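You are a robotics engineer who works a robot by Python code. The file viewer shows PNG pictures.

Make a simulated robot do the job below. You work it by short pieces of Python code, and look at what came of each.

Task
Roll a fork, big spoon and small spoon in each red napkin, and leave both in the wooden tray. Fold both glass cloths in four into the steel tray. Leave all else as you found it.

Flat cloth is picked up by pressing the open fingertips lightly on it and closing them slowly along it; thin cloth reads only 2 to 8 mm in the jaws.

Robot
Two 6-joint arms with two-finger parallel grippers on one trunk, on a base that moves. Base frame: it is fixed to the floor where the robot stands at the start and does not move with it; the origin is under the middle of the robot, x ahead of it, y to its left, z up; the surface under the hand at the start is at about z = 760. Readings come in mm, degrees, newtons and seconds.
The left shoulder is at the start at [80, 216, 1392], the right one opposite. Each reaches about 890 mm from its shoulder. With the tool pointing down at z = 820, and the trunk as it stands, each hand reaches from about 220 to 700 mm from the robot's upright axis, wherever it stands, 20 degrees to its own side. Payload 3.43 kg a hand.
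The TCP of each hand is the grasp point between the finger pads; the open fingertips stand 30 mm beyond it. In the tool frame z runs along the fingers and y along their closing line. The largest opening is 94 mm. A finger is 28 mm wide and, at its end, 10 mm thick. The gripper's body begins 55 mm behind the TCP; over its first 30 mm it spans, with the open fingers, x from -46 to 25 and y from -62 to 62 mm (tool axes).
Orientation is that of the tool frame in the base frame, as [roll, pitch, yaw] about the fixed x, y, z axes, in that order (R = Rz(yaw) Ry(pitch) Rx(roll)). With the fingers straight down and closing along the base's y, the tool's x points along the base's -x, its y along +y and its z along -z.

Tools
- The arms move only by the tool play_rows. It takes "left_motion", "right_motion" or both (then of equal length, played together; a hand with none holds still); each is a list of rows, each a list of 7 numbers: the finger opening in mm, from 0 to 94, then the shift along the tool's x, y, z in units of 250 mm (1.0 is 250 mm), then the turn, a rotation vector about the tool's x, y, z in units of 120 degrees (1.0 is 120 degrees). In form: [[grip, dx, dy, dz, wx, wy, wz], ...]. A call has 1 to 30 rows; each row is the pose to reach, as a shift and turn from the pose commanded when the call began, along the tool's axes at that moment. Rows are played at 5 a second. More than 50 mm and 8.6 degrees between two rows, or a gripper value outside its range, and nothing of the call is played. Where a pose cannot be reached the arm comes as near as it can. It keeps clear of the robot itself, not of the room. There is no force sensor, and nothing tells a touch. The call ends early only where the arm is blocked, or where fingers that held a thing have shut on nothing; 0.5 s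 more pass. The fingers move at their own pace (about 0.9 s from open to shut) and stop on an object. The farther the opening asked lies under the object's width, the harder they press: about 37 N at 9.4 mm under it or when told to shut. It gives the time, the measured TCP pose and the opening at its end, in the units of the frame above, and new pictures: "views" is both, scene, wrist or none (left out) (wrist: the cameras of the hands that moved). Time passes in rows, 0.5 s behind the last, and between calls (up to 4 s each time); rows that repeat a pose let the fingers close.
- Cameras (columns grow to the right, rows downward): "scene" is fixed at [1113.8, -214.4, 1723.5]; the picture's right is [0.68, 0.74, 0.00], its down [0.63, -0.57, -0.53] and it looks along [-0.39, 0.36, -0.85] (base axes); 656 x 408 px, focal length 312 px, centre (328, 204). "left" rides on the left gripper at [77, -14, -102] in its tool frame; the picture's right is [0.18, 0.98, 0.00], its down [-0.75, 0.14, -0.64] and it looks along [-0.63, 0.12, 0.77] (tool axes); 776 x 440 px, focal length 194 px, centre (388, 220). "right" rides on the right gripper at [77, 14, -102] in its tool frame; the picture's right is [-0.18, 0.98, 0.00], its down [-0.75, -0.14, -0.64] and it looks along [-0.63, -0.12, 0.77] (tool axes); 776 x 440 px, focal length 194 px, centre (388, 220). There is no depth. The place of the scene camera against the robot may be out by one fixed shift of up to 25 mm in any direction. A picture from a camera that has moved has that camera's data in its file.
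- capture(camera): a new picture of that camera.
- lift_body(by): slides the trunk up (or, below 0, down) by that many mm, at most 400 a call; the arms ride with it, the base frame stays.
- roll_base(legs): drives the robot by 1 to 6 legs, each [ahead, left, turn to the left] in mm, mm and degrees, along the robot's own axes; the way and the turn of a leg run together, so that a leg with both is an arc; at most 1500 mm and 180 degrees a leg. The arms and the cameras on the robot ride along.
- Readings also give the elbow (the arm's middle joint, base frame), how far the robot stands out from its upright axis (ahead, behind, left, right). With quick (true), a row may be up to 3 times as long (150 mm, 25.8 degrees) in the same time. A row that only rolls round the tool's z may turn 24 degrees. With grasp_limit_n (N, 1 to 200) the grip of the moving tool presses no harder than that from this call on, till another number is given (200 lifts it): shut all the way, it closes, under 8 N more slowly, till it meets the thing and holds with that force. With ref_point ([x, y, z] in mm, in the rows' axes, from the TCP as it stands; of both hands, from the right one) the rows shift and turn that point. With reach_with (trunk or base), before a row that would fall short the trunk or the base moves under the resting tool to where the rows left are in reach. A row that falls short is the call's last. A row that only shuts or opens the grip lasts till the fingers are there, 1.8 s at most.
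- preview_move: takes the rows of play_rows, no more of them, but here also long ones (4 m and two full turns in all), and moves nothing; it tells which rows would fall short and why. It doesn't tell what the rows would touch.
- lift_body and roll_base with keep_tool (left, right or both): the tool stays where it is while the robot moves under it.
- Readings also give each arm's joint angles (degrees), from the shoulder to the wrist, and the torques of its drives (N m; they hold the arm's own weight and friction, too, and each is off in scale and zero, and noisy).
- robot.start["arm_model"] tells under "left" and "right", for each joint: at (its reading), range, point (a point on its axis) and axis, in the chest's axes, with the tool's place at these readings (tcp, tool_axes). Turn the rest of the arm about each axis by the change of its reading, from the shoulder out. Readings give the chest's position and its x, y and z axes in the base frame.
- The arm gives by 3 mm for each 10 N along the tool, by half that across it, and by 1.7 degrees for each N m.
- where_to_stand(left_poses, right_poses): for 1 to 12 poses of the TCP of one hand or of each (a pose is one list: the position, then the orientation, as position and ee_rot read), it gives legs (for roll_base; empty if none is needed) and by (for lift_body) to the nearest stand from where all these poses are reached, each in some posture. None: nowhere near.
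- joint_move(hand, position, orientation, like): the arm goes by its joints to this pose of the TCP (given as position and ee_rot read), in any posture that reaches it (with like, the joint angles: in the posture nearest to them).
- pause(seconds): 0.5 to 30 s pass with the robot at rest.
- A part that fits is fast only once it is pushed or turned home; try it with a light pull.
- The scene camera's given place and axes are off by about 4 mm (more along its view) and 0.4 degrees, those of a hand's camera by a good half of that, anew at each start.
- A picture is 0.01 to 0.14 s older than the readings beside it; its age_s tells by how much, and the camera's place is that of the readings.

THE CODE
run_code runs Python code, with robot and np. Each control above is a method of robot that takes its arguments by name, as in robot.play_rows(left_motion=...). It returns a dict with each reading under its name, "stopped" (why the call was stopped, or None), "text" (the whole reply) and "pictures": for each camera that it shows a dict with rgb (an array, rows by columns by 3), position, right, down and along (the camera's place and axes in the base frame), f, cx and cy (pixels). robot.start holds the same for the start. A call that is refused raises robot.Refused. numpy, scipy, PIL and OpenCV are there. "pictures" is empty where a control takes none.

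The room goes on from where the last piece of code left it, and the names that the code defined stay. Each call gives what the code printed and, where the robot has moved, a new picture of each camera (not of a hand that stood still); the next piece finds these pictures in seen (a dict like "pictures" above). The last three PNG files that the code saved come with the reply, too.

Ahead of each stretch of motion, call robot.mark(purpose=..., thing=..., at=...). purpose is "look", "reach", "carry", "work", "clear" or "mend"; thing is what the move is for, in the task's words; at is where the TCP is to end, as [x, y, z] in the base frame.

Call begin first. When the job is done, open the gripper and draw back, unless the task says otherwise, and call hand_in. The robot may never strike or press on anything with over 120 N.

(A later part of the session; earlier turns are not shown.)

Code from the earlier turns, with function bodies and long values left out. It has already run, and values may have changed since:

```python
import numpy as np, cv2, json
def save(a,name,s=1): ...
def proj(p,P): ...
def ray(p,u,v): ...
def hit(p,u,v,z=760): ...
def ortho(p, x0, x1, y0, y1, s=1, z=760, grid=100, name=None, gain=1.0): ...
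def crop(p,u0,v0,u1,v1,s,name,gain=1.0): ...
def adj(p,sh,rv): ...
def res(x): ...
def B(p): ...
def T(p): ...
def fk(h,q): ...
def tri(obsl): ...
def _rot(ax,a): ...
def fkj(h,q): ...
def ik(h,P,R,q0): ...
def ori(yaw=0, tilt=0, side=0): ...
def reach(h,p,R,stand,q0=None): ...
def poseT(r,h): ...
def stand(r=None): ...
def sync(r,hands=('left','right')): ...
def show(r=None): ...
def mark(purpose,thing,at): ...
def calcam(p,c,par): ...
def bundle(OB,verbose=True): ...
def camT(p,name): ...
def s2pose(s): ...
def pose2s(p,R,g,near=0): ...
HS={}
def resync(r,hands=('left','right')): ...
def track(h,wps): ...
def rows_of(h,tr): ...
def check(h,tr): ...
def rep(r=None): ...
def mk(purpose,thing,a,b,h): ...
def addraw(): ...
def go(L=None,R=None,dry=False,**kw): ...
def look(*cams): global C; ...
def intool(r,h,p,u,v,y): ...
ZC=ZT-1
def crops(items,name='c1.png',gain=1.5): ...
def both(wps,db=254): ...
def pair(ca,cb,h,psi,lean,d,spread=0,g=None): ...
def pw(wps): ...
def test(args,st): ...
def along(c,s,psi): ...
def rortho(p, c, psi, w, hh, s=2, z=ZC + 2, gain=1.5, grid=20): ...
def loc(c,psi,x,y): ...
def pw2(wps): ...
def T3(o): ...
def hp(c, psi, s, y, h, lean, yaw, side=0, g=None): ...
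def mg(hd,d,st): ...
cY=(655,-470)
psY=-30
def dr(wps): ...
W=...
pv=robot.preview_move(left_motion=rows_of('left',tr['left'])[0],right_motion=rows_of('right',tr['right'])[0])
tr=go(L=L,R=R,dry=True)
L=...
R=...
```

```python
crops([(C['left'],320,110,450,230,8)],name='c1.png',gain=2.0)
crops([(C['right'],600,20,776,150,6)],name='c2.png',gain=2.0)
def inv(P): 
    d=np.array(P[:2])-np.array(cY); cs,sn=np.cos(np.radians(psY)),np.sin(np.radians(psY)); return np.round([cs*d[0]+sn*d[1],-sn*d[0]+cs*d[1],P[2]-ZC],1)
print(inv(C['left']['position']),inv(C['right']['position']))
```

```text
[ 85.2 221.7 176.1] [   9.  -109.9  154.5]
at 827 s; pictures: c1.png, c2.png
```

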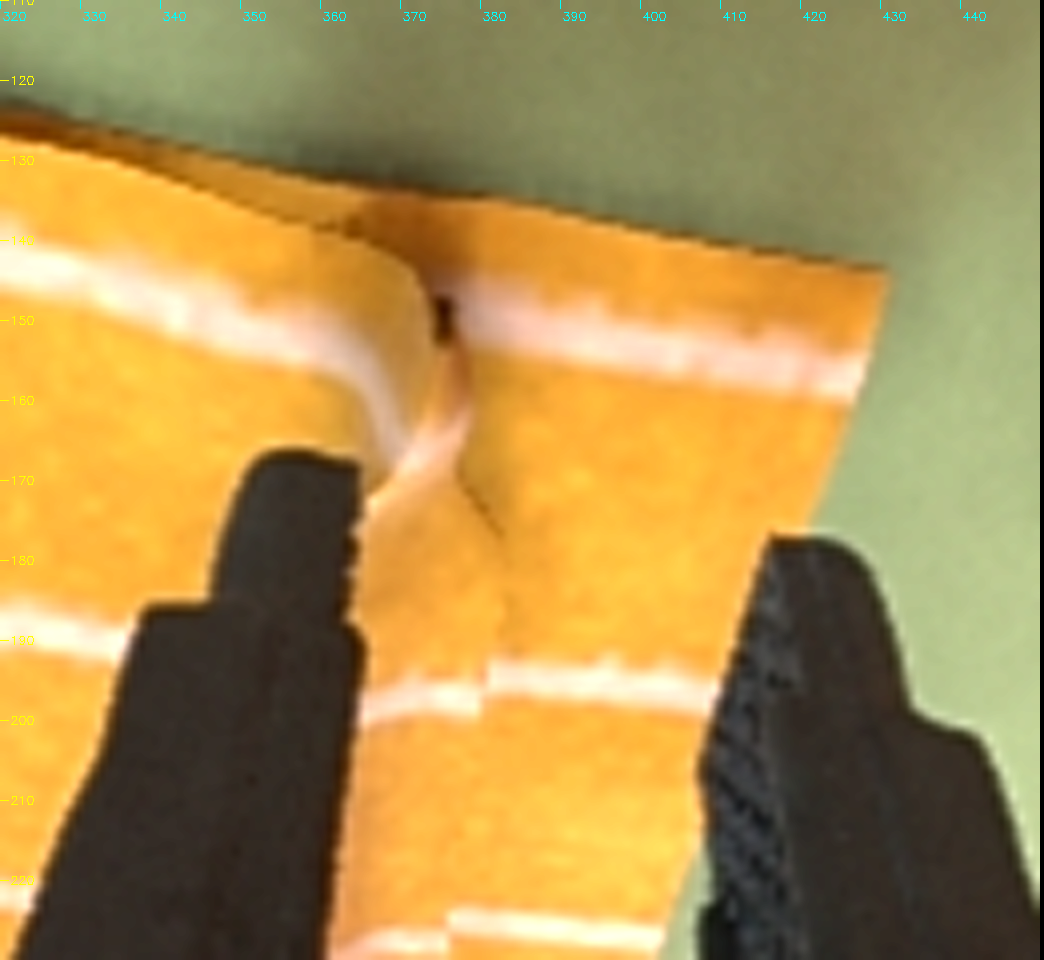

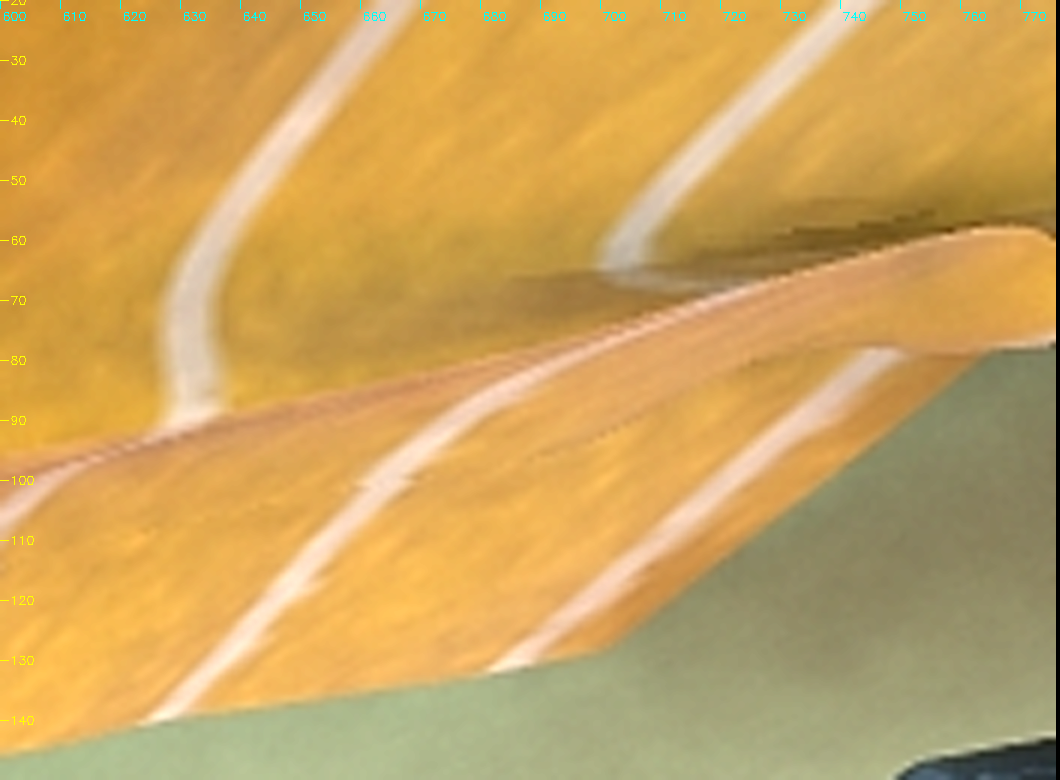

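```python
mk('work','yellow glass cloth: smooth the ridge at its left corner',*loc(cY,psY,111,104),0)
L=[(2,hp(cY,psY,98,108,30,0,-90,0,20)),(2,hp(cY,psY,98,104,5,0,-90,0,20)),(1,hp(cY,psY,98,104,-1.6,0,-90,0,20)),(1,dict(g=26)),(4,hp(cY,psY,112,104,-1.6,0,-90,0,48)),(1,dict(g=48)),(3,hp(cY,psY,100,104,42,0,-80,0,46))]
R=[(14,hp(cY,psY,135,-115,52,0,95,0,38))]
tr=go(L=L,R=R,dry=True)
r=go(L=L,R=R)
look('scene','left','right')
save(np.hstack([rortho(C[c],loc(cY,psY,80,0),psY,190,120,1.4,z=ZC+2) for c in('scene','left','right')]),'o.png')
crops([(C['scene'],190,255,340,390,7)],name='c1.png',gain=1.5)
```

```text
left rows 16 step [21.4  4.6] margin ((np.float64(30.1), 15, array([-25.,  24.,   0.,  61.,   0., -85., -85.])), 341)
right rows 16 step [2.4 8. ] margin ((np.float64(20.2), 15, array([ -2.,   2.,   0.,  92.,  -0., -95., -63.])), 294)
t=831.3 zc=1420 | L [792.6, -430.0, 43.9, -109.8, -0.3, -0.2, 47.4] err [-1.0, -0.1, 1.9] | R [714.6, -636.4, 52.5, 65.1, 0.1, 0.3, 39.2] err [0.1, 0.7, 0.5]
at 831 s; pictures: scene, right, left, o.png, c1.png
```

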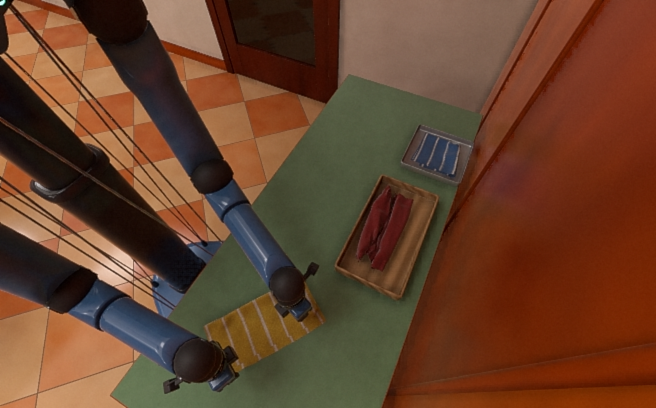

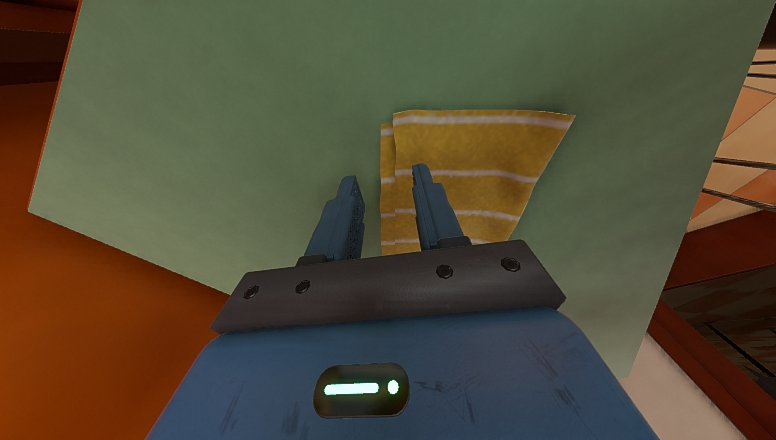

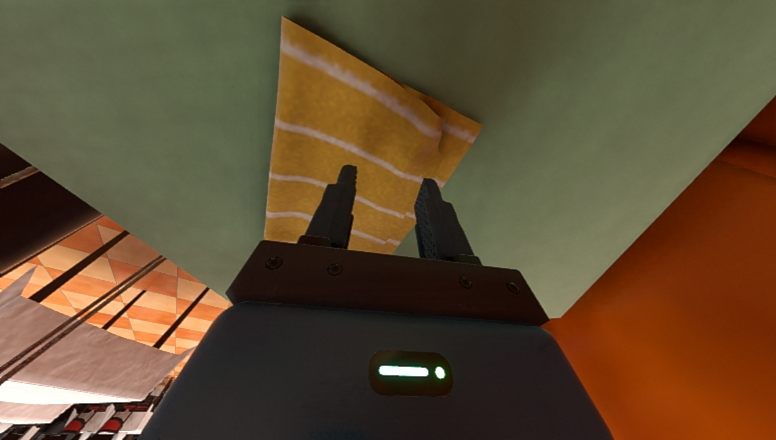

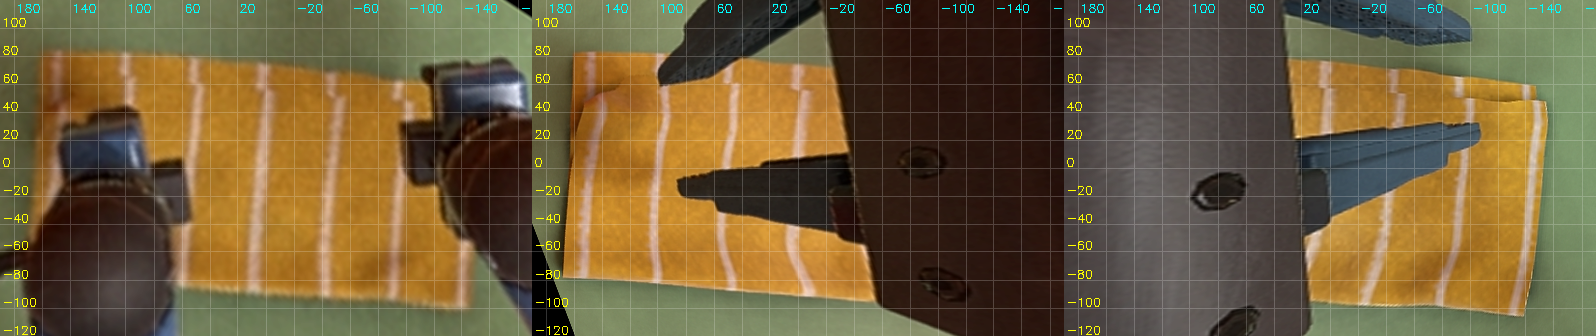

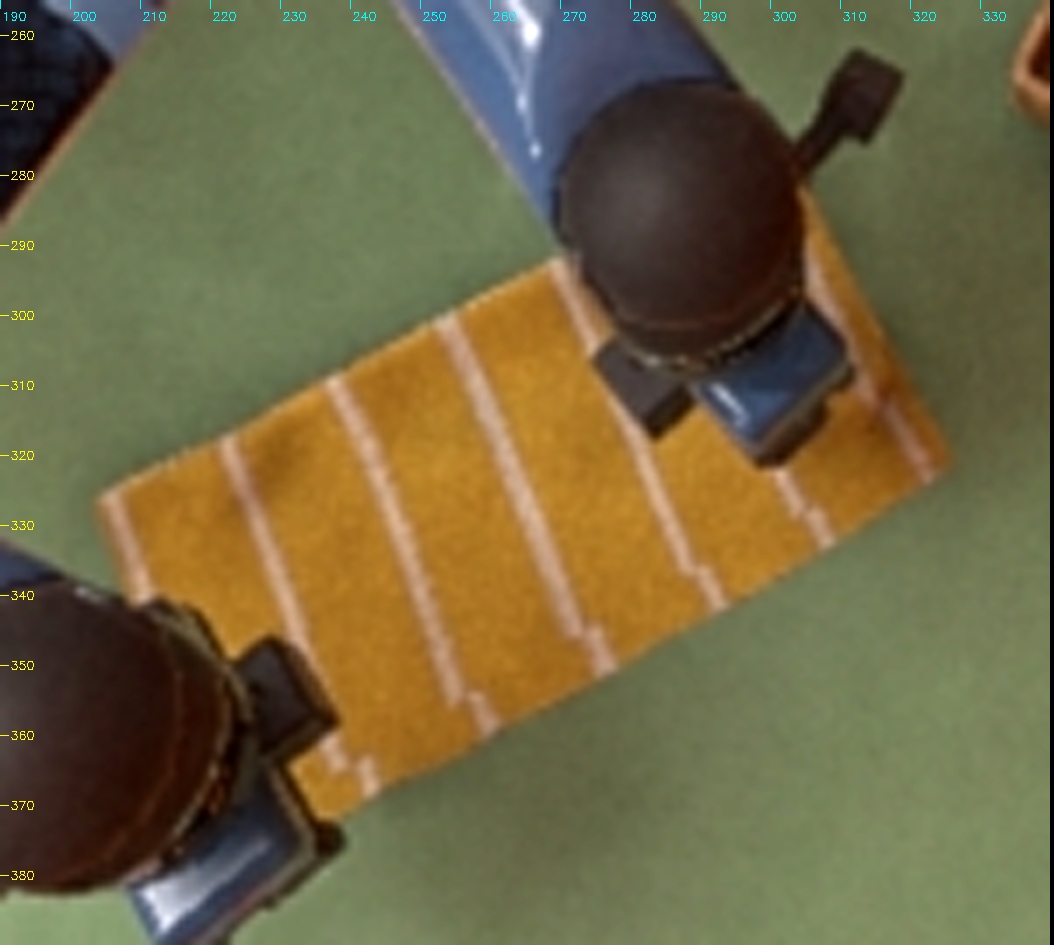

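```python
c3=loc(cY,psY,77,8); ps3=57.8
mk('reach','yellow glass cloth, both ends of the second middle line',c3[0],c3[1],0)
def pr(h,dh=0,g=42,d=154):
    p=pair(c3[0],c3[1],h,ps3,0,d,0,g); p['left']['h']+=dh; return p
p1=pr(26,6); p2=pr(6,2); p3=pr(-3.0,0.6)
L=[(5,hp(cY,psY,30,62,46,0,-40,0,42)),(5,p1['left']),(2,p2['left']),(2,p3['left']),(1,dict(g=42)),(4,dict(g=0))]
R=[(5,hp(cY,psY,158,-58,46,0,136,0,42)),(5,p1['right']),(2,p2['right']),(2,p3['right']),(1,dict(g=42)),(4,dict(g=0))]
tr=go(L=L,R=R,dry=True)
pv=robot.preview_move(left_motion=rows_of('left',tr['left'])[0],right_motion=rows_of('right',tr['right'])[0]); print(pv['text'][:600])
if 'every row' in pv['text']:
    r=go(L=L,R=R)
    look('scene','left','right')
    save(np.hstack([rortho(C[c],c3,ps3,110,185,2.3) for c in('scene','left','right')]),'o.png')
    crops([(C['left'],310,120,470,240,4),(C['right'],310,120,470,240,4)],name='c2.png',gain=1.8)
```

```text
left rows 22 step [16.7  8. ] margin ((np.float64(22.9), 7, array([-32.,   9.,   0.,  84.,   0., -92., -24.])), 302)
right rows 22 step [12.4  8.1] margin ((np.float64(20.4), 0, array([ -3.,   3.,   0.,  91.,  -0., -95., -66.])), 298)
every row is in reach
t=842.2 zc=1420 | L [659.7, -460.6, 0.6, -32.2, -0.1, 0.1, 7.0] err [-0.8, -0.1, 3.0] | R [791.2, -541.2, -0.6, 147.8, -0.1, 0.3, 2.6] err [0.3, 1.4, 2.4]
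at 842 s; pictures: scene, right, left, o.png, c2.png
```

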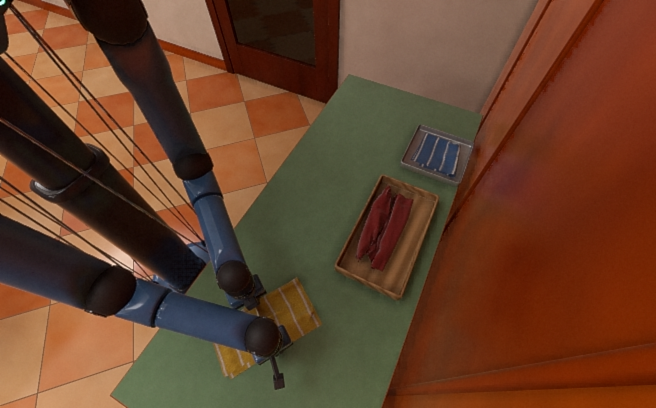

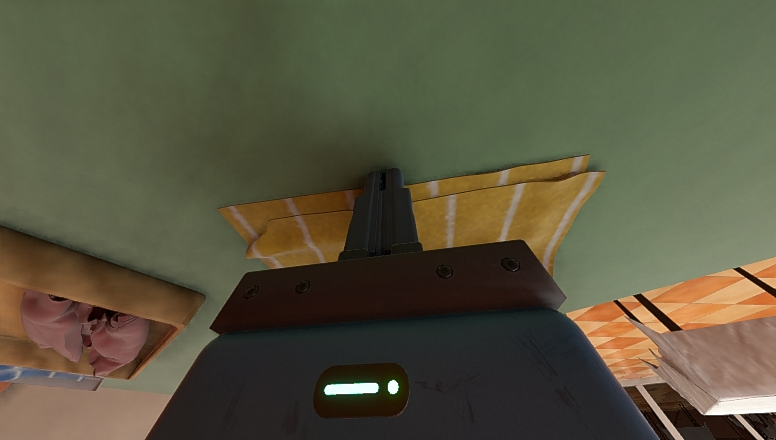

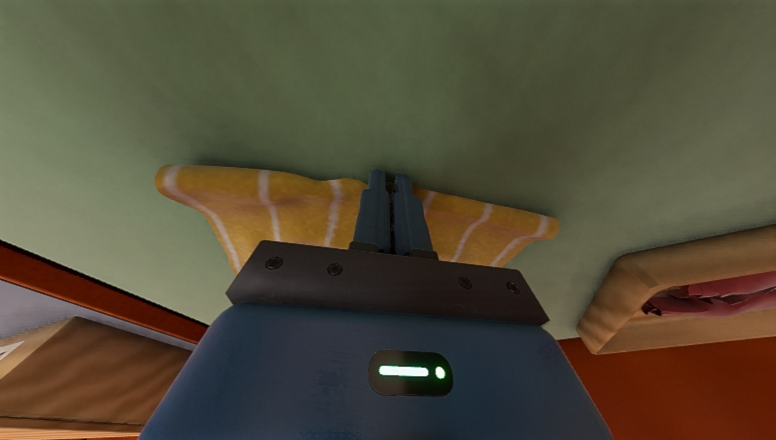

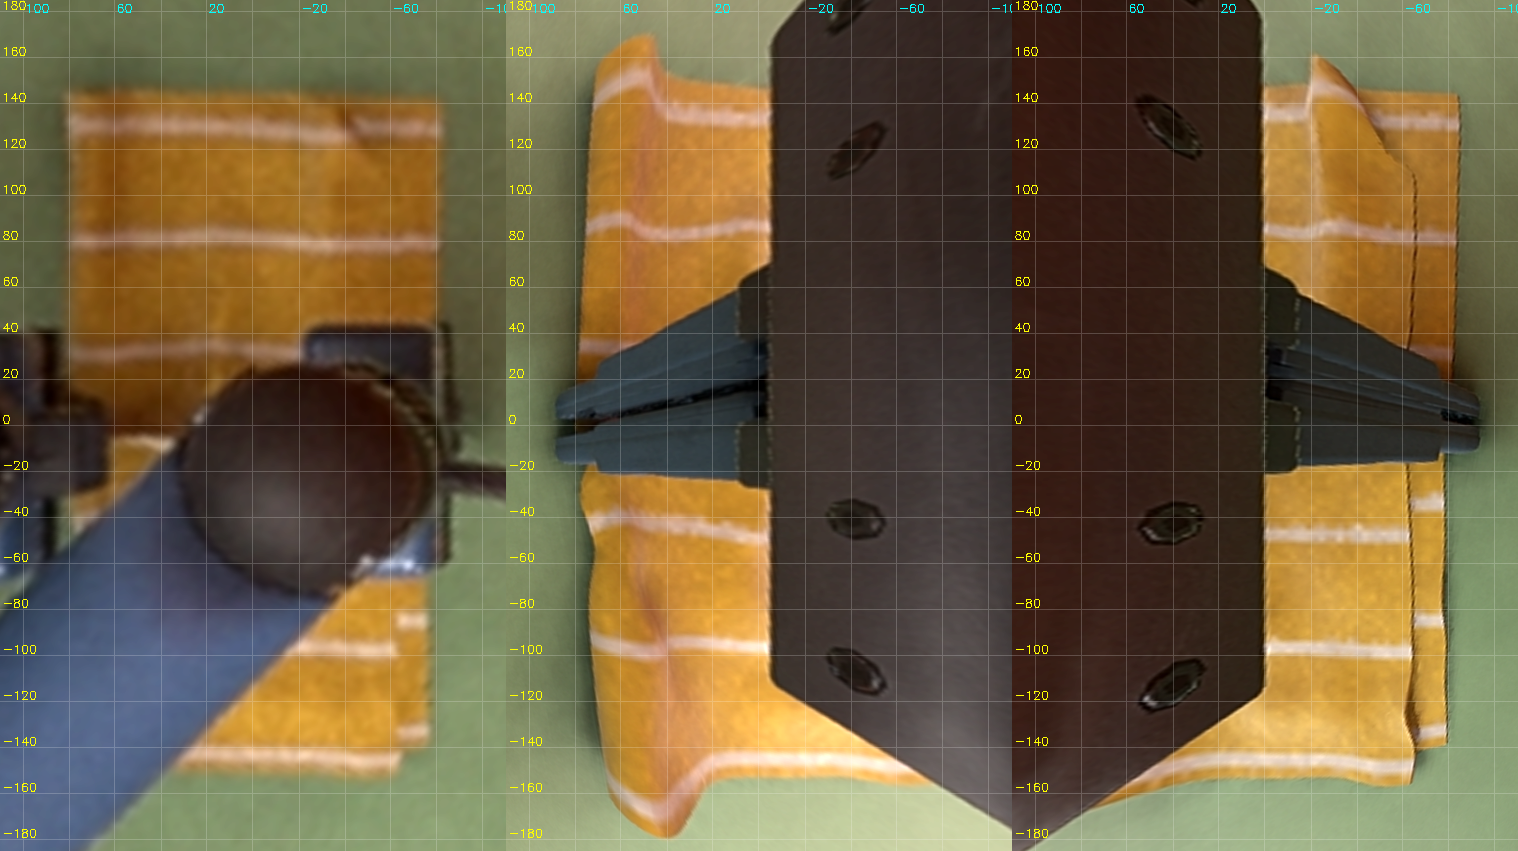

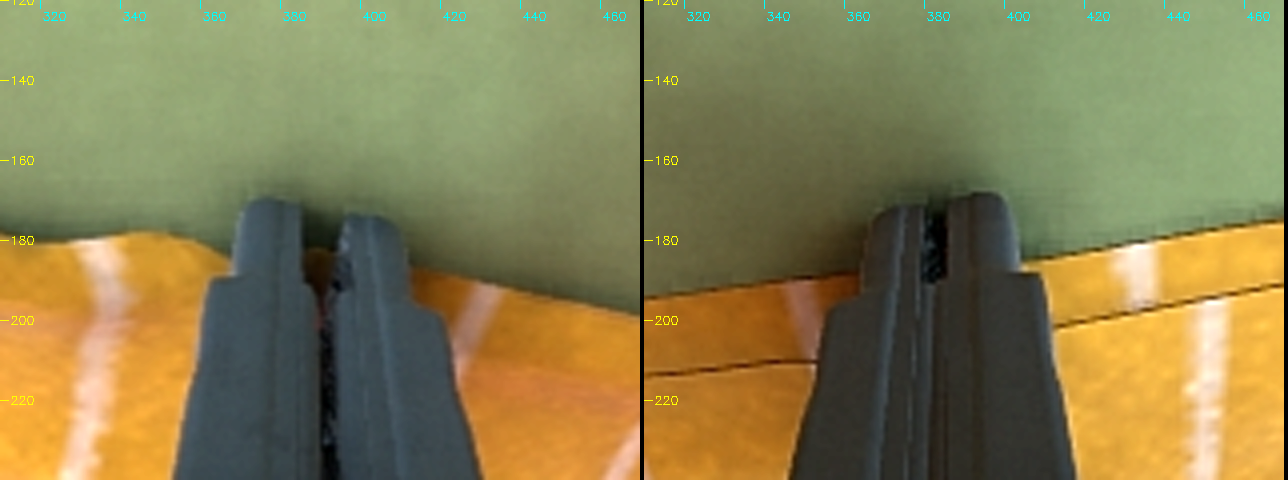

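```python
mk('work','yellow glass cloth: second fold',770,-470,195)
W=pw2([(3,(c3[0],c3[1],60,57,2,153,0),0),(3,(c3[0]+12,c3[1]+4,145,48,12,152,0),0),(7,(770,-470,195,0,26,152,0),0)])
tr=go(**W,dry=True)
pv=robot.preview_move(left_motion=rows_of('left',tr['left'])[0],right_motion=rows_of('right',tr['right'])[0]); print(pv['text'][:600])
if 'every row' in pv['text']:
    r=go(**W)
    look('scene','left','right')
    crops([(C['scene'],220,260,330,370,6)],name='c1.png',gain=1.6)
    crops([(C['left'],280,60,460,260,3),(C['right'],320,60,500,260,3)],name='c2.png',gain=1.8)
```

```text
left rows 14 step [33.6  7.9] margin ((np.float64(6.3), 5, array([ -41.,    8.,    0.,  101.,  -13., -109.,   -5.])), 299)
right rows 14 step [33.   7.9] margin ((np.float64(16.2), 5, array([  -9.,   12.,    0.,   96.,    8.,  -99., -127.])), 296)
every row is in reach
t=845.5 zc=1420 | L [769.7, -394.0, 197.2, -90.1, 26.0, -0.1, 3.0] err [-0.3, 0.0, 2.2] | R [770.0, -546.0, 196.4, 90.1, 25.9, 0.3, 2.6] err [-0.0, 0.0, 1.4]
at 846 s; pictures: scene, right, left, c1.png, c2.png
```

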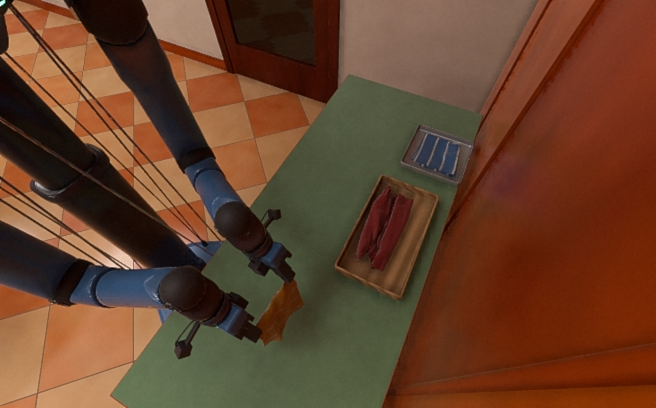

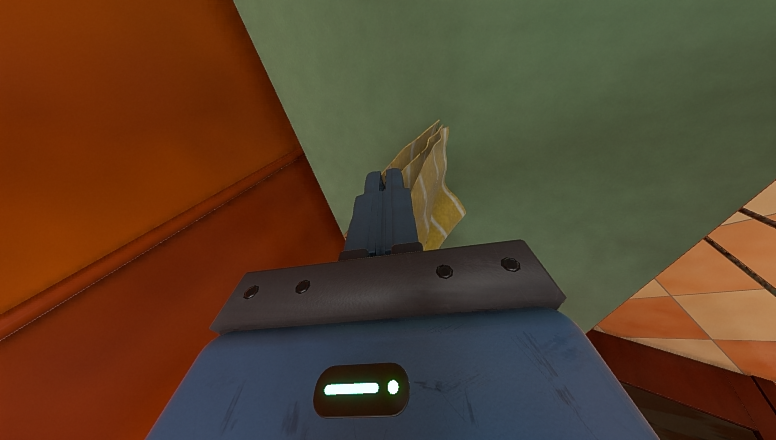

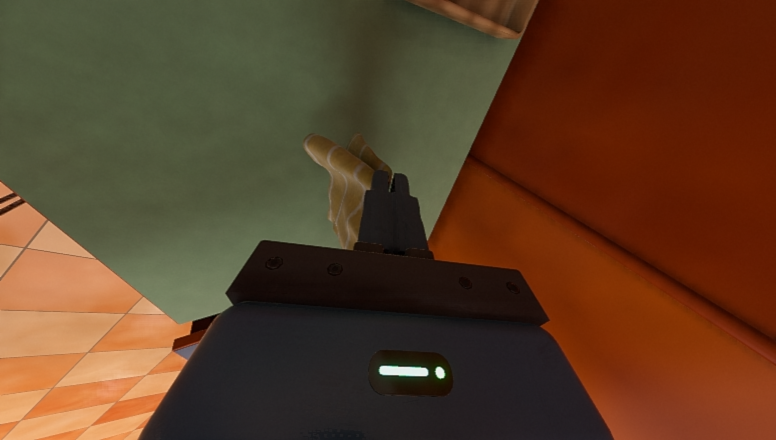

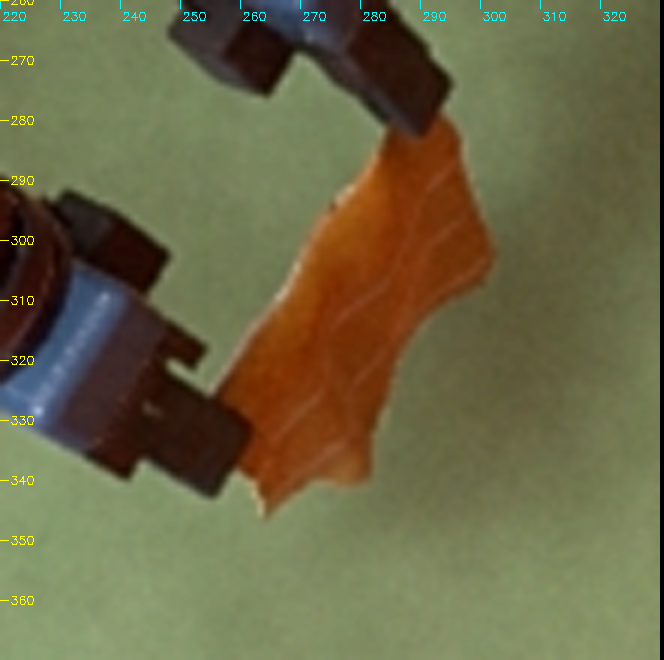

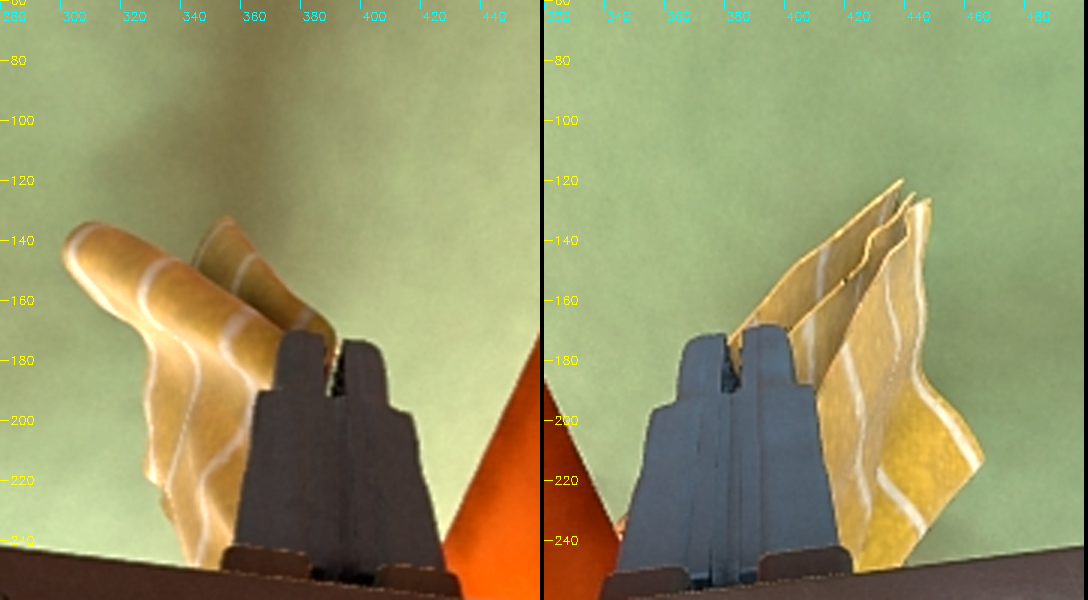

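```python
mk('carry','yellow glass cloth, folded in four, to the steel tray',1044,338,22)
r=robot.roll_base(legs=[[8,706,0.6]]); print(r['stopped']); resync(r); print(stand(),HS, r['left_grip_width'], r['right_grip_width'])
look('scene','left','right')
st=stand()
for zc in (1420,1392):
    s_=(st[0],st[1],st[2],zc); print(zc); test((955,338,82,0,24,152,0),s_)
for zc in (1230,1200):
    s_=(st[0],st[1],st[2],zc); print(zc); test((955,338,82,0,24,152,0),s_); test((1044,338,22,0,18,152,0),s_); test((1060,338,40,0,22,152,0),s_)
ims=[ortho(C[c],760,1120,150,520,1.4,z=ZC+10,grid=50,gain=1.5) for c in('scene','left','right')]
save(np.hstack(ims),'o.png')
```

```text
None
(np.float64(278.49767872563547), np.float64(263.6670114831067), np.float64(-0.500883177086556), np.float64(1419.7)) {'left': array([783.3 , 303.4 , 196.61, -90.08,  25.9 ,  -0.13,   0.  ]), 'right': array([783.46, 151.54, 195.98,  90.14,  26.2 ,   0.36,   0.  ])} 3.0 2.6
1420
(955, 338, 82, 0, 24, 152, 0) [('l', 0.0, 51, [-7, 25, 0, 63, -3, -64, -82]), ('r', 0.1, 44, [-24, 35, 0, 46, -11, -59, -63])]
1392
(955, 338, 82, 0, 24, 152, 0) [('l', 0.1, 46, [-7, 25, 0, 69, -3, -69, -82]), ('r', 0.0, 50, [-24, 34, 0, 54, -10, -65, -64])]
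1230
(955, 338, 82, 0, 24, 152, 0) [('l', 0.0, 19, [-7, 29, 0, 91, -3, -96, -84]), ('r', 0.0, 22, [-24, 36, 0, 79, -9, -93, -69])]
(1044, 338, 22, 0, 18, 152, 0) [('l', 0.0, 38, [-6, 48, 0, 47, -2, -77, -84]), ('r', 4.0, 6, [-20, 67, 0, 8, -7, -58, -68])]
(1060, 338, 40, 0, 22, 152, 0) [('l', 0.0, 40, [-6, 48, 0, 49, -2, -75, -84]), ('r', 0.9, 10, [-20, 66, 0, 12, -8, -58, -68])]
1200
(955, 338, 82, 0, 24, 152, 0) [('l', 0.0, 14, [-7, 31, 0, 93, -3, -101, -84]), ('r', 0.1, 18, [-24, 38, 0, 81, -9, -97, -70])]
(1044, 338, 22, 0, 18, 152, 0) [('l', 0.0, 33, [-6, 48, 0, 52, -2, -82, -84]), ('r', 0.1, 24, [-20, 61, 0, 26, -6, -70, -70])]
(1060, 338, 40, 0, 22, 152, 0) [('l', 0.0, 35, [-6, 49, 0, 53, -2, -80, -84]), ('r', 0.1, 28, [-20, 61, 0, 30, -8, -70, -69])]
at 851 s; pictures: scene, right, left, o.png
```

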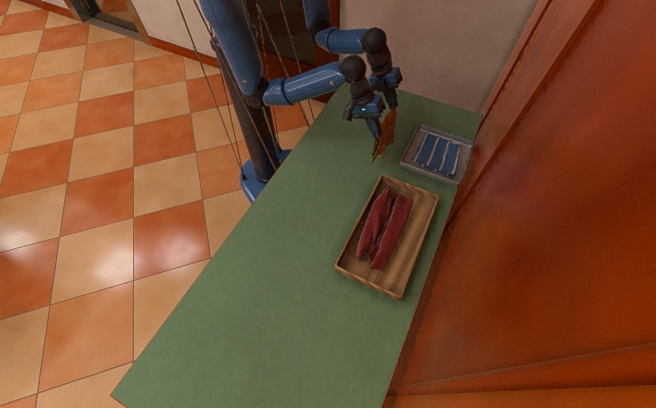

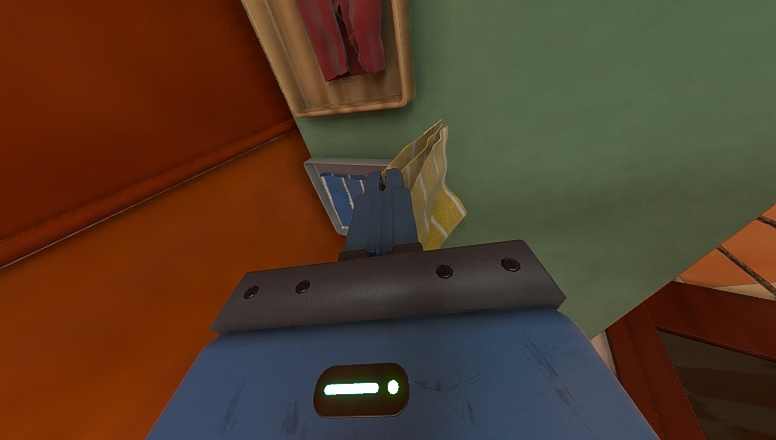

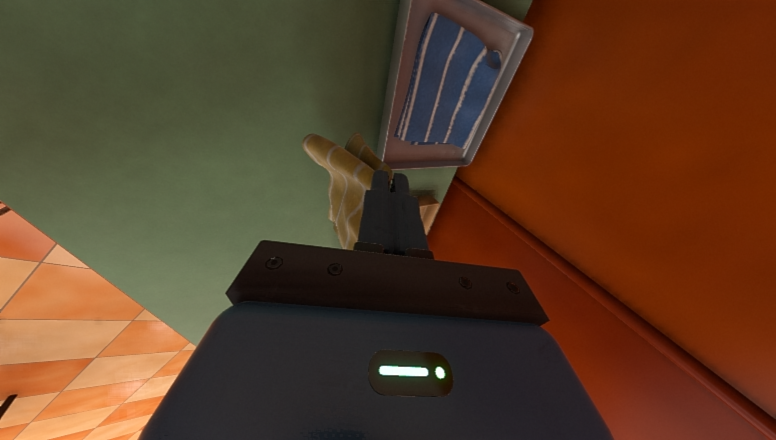

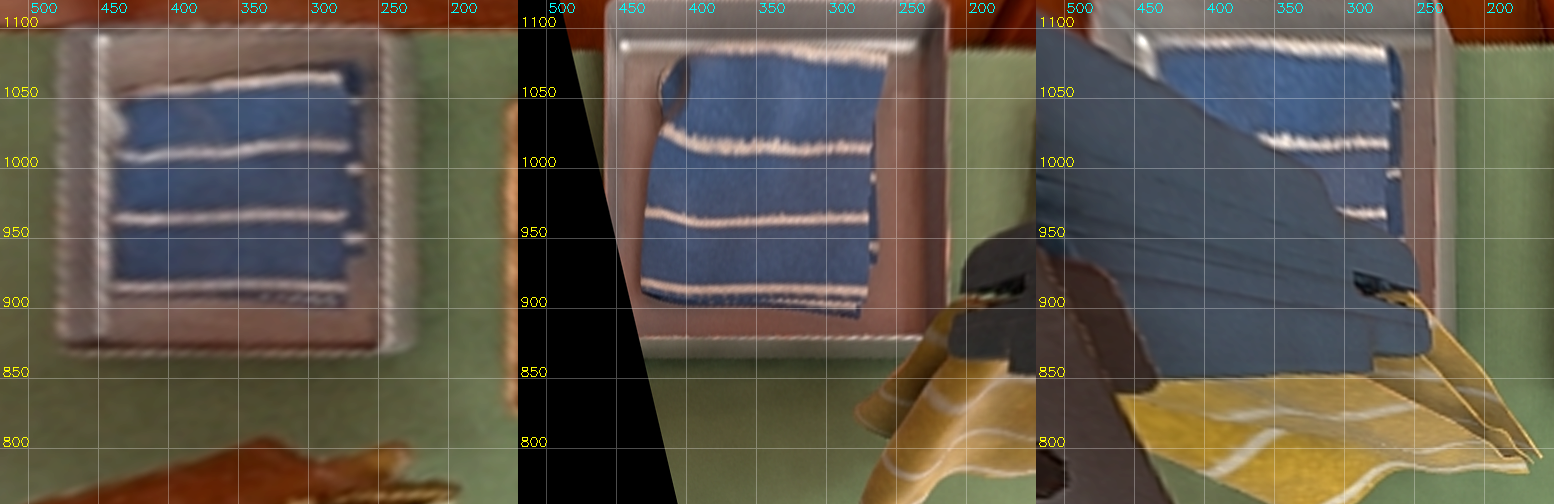

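```python
W=pw2([(4,(802,326,182,0,26,152,0),0),(2,(845,342,146,0,26,152,0),0),(2,(898,342,104,0,25,152,0),0),(3,(950,342,76,0,24,152,0),0)])
r=go(**W)
look('scene','left','right')
crops([(C['scene'],370,80,490,200,5)],name='c1.png',gain=1.6)
```

```text
t=853.8 zc=1420 | L [949.5, 419.1, 76.5, -90.1, 24.2, -0.1, 3.0] err [-0.5, 1.1, 0.5] | R [949.5, 267.0, 76.7, 89.9, 24.3, -0.2, 2.6] err [-0.5, 1.0, 0.7]
at 854 s; pictures: scene, right, left, c1.png
```

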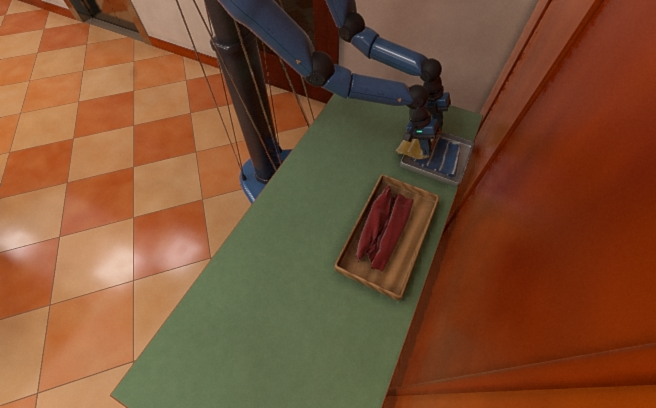

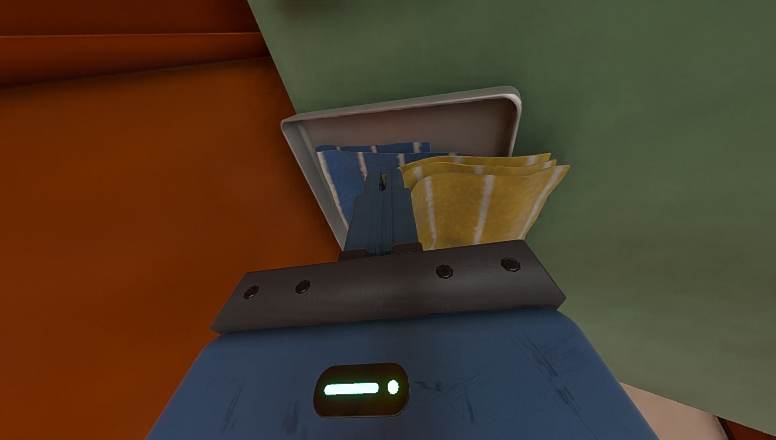

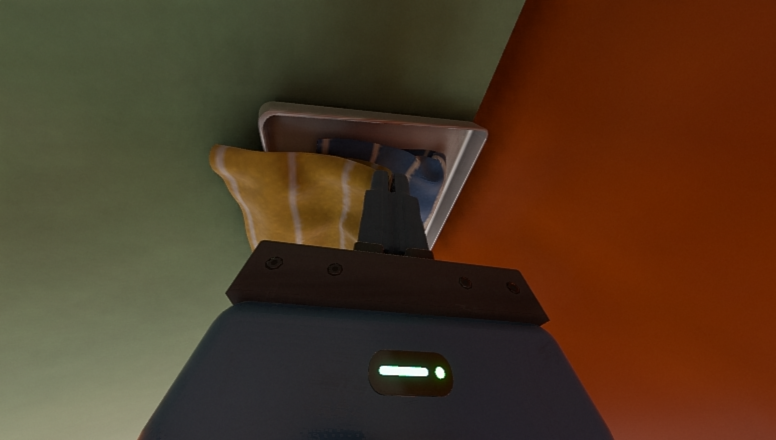

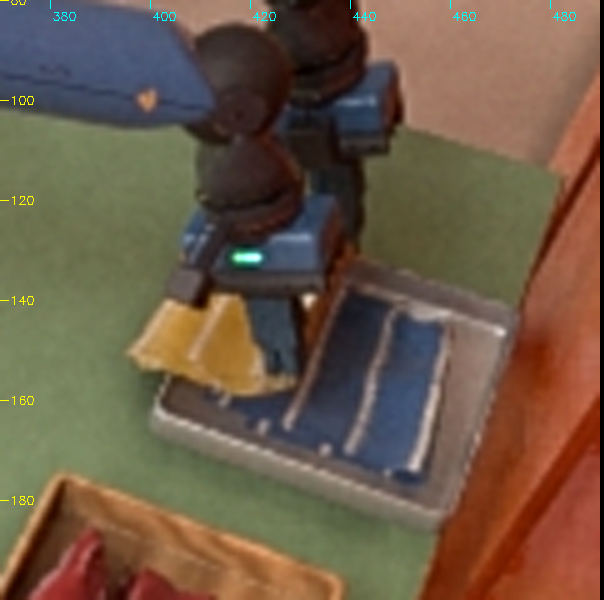

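```python
r=robot.lift_body(by=-218,keep_tool='both'); print(r['stopped'],stand(r)); resync(r); print(HS, r['left_grip_width'], r['right_grip_width'])
if not r['stopped']:
    W=pw2([(3,(1002,342,62,0,21,152,0),2),(4,(1046,342,26,0,18,152,0),4)])
    r=go(**W)
look('scene','left','right')
crops([(C['scene'],380,100,490,200,6)],name='c1.png',gain=1.6)
ims=[ortho(C[c],850,1120,200,480,2,z=ZC+15,grid=20,gain=1.7) for c in('left','right')]
save(np.hstack(ims),'o.png')
```

```text
None (np.float64(278.5593417318397), np.float64(265.2469474544884), np.float64(-0.493529156016487), np.float64(1202.1))
{'left': array([950.58, 419.03,  76.96, -90.08,  24.3 ,  -0.13,   0.  ]), 'right': array([950.47, 267.17,  77.16,  90.03,  24.3 ,  -0.19,   0.  ])} 3.0 2.6
t=859.7 zc=1202 | L [1044.9, 418.2, 29.7, -90.1, 17.6, 0.2, 3.0] err [-1.1, 0.2, -0.3] | R [1044.9, 266.2, 25.3, 89.9, 17.7, -0.0, 2.6] err [-1.1, 0.2, -0.7]
at 860 s; pictures: scene, right, left, c1.png, o.png
```

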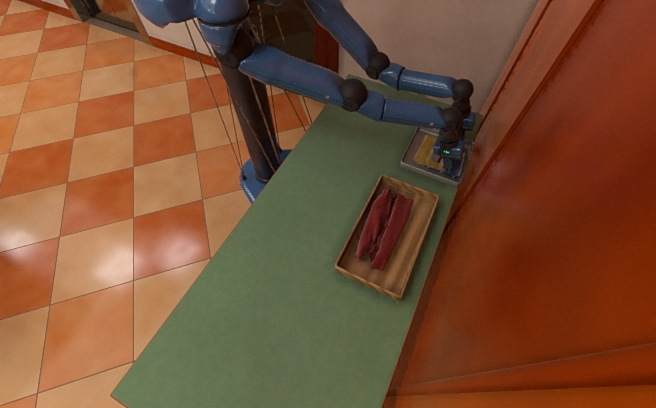

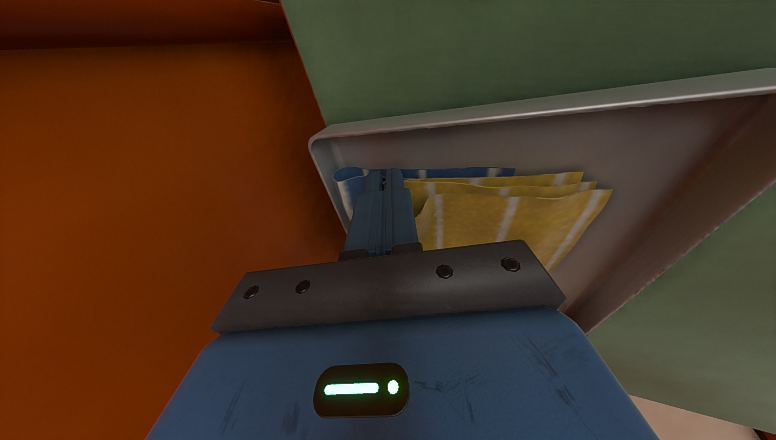

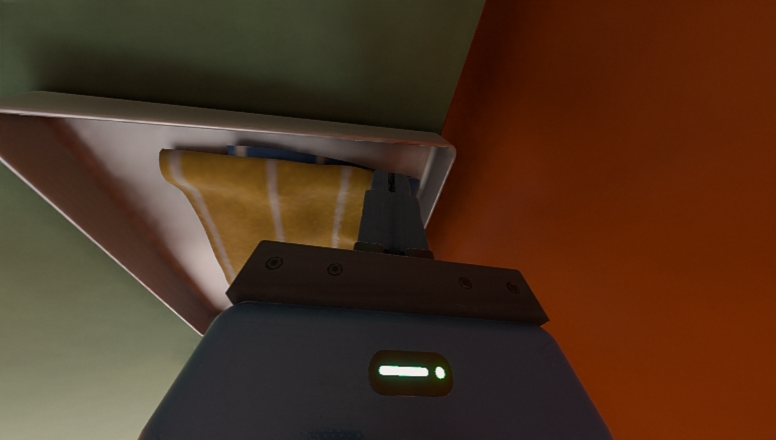

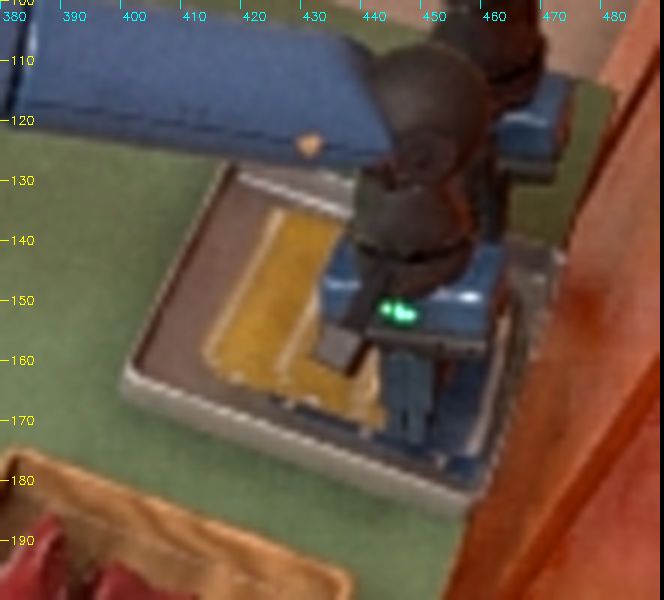

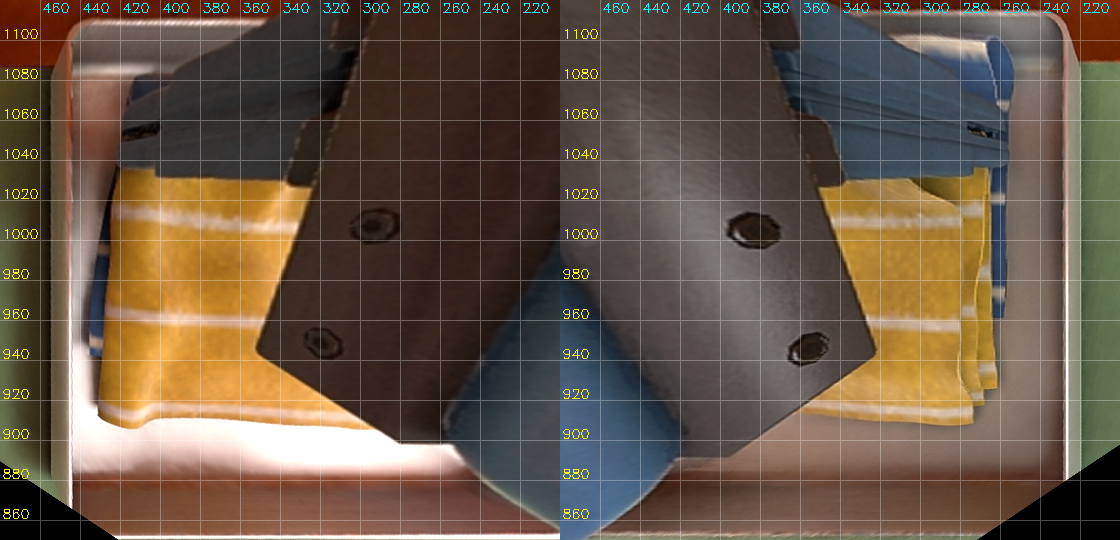

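```python
mk('clear','yellow glass cloth in the steel tray',1020,342,85)
W=pw2([(2,(1047,342,25,0,18,152,0,22),4),(2,(1058,342,31,0,20,155,0,24),4),(2,(1062,342,50,0,24,160,0,24),2),(3,(1020,342,88,0,26,166,0,40),0)])
tr=go(**W,dry=True)
r=go(**W)
look('scene','left','right')
crops([(C['scene'],380,100,490,200,6)],name='c1.png',gain=1.6)
ims=[ortho(C[c],850,1120,200,480,2,z=ZC+18,grid=20,gain=1.7) for c in('left','right')]
save(np.hstack(ims),'o.png')
```

```text
left rows 9 step [24.2  2.1] margin ((np.float64(23.5), 8, array([ -5.,  40.,   0.,  77.,  -2., -91., -85.])), 186)
right rows 9 step [24.7  2.1] margin ((np.float64(10.5), 3, array([-20.,  68.,   0.,  12.,  -7., -62., -68.])), 219)
t=862.4 zc=1202 | L [1019.0, 425.3, 87.1, -90.1, 25.8, -0.0, 40.0] err [-1.0, 0.3, -0.9] | R [1019.0, 258.7, 86.7, 90.0, 25.7, 0.1, 40.3] err [-1.0, -0.3, -1.3]
at 862 s; pictures: scene, right, left, c1.png, o.png
```

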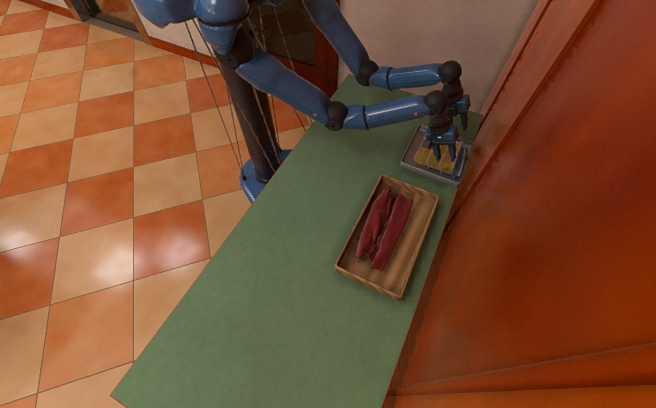

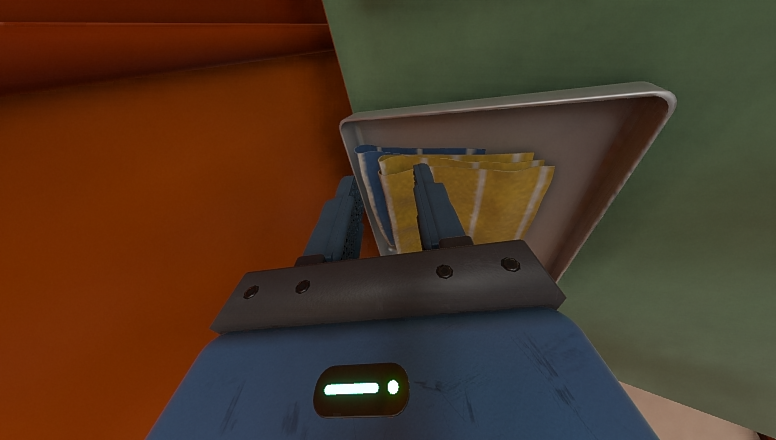

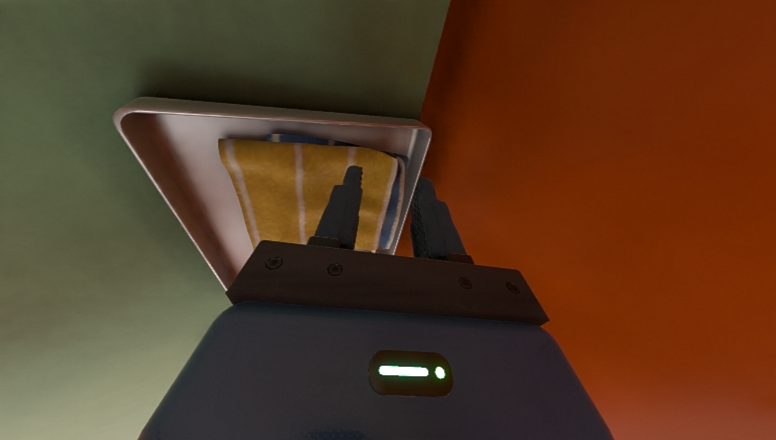

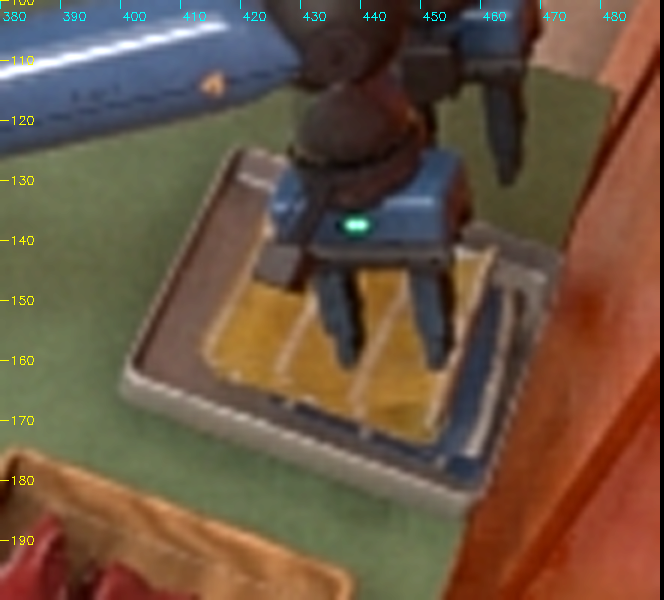

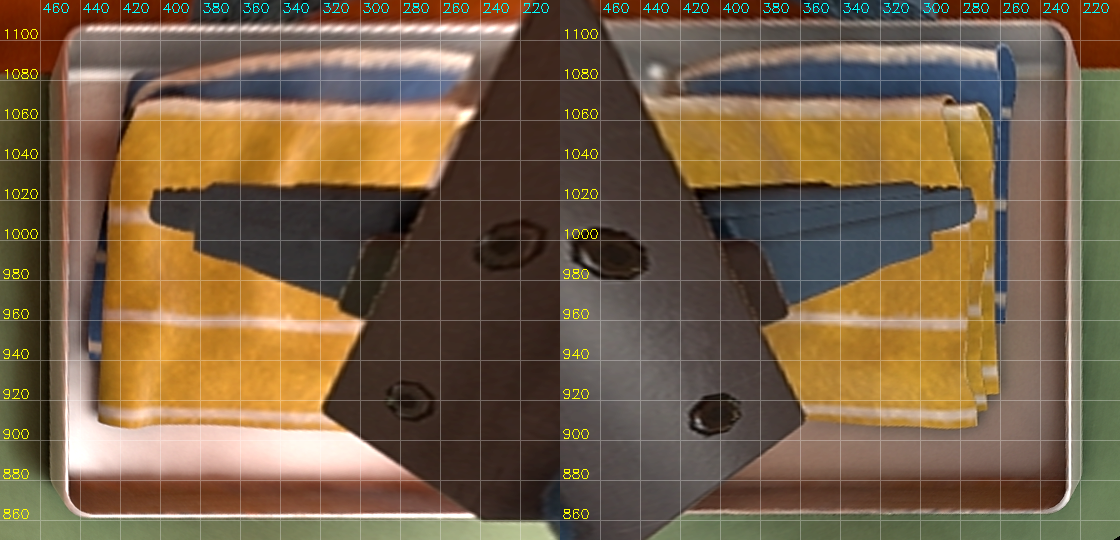

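```python
mk('clear','hands clear of the trays and cloths',770,290,240)
r=robot.lift_body(by=190); print(r['stopped']); resync(r)
look('scene','left','right'); C_top=C
r=go(L=[(7,dict(a=775,b=430,h=235,tilt=30,g=60))],R=[(7,dict(a=775,b=110,h=235,tilt=30,g=60))])
look('scene','left','right')
ortho(C['scene'],440,1110,-850,680,0.9,z=ZC,name='o.png',gain=1.4)
crops([(C['scene'],325,110,490,310,5)],name='c1.png',gain=1.6)
ims=[ortho(C_top[c],850,1120,200,480,2,z=ZC+18,grid=20,gain=1.7) for c in('left','right')]
save(np.hstack(ims),'c2.png')
```

```text
None
t=867.4 zc=1391 | L [773.6, 429.0, 236.0, -90.0, 30.0, 0.2, 59.9] err [-1.4, -1.0, 1.0] | R [773.4, 110.3, 236.0, 89.9, 30.1, 0.3, 59.6] err [-1.6, 0.3, 1.0]
at 867 s; pictures: scene, right, left, o.png, c1.png, c2.png
```

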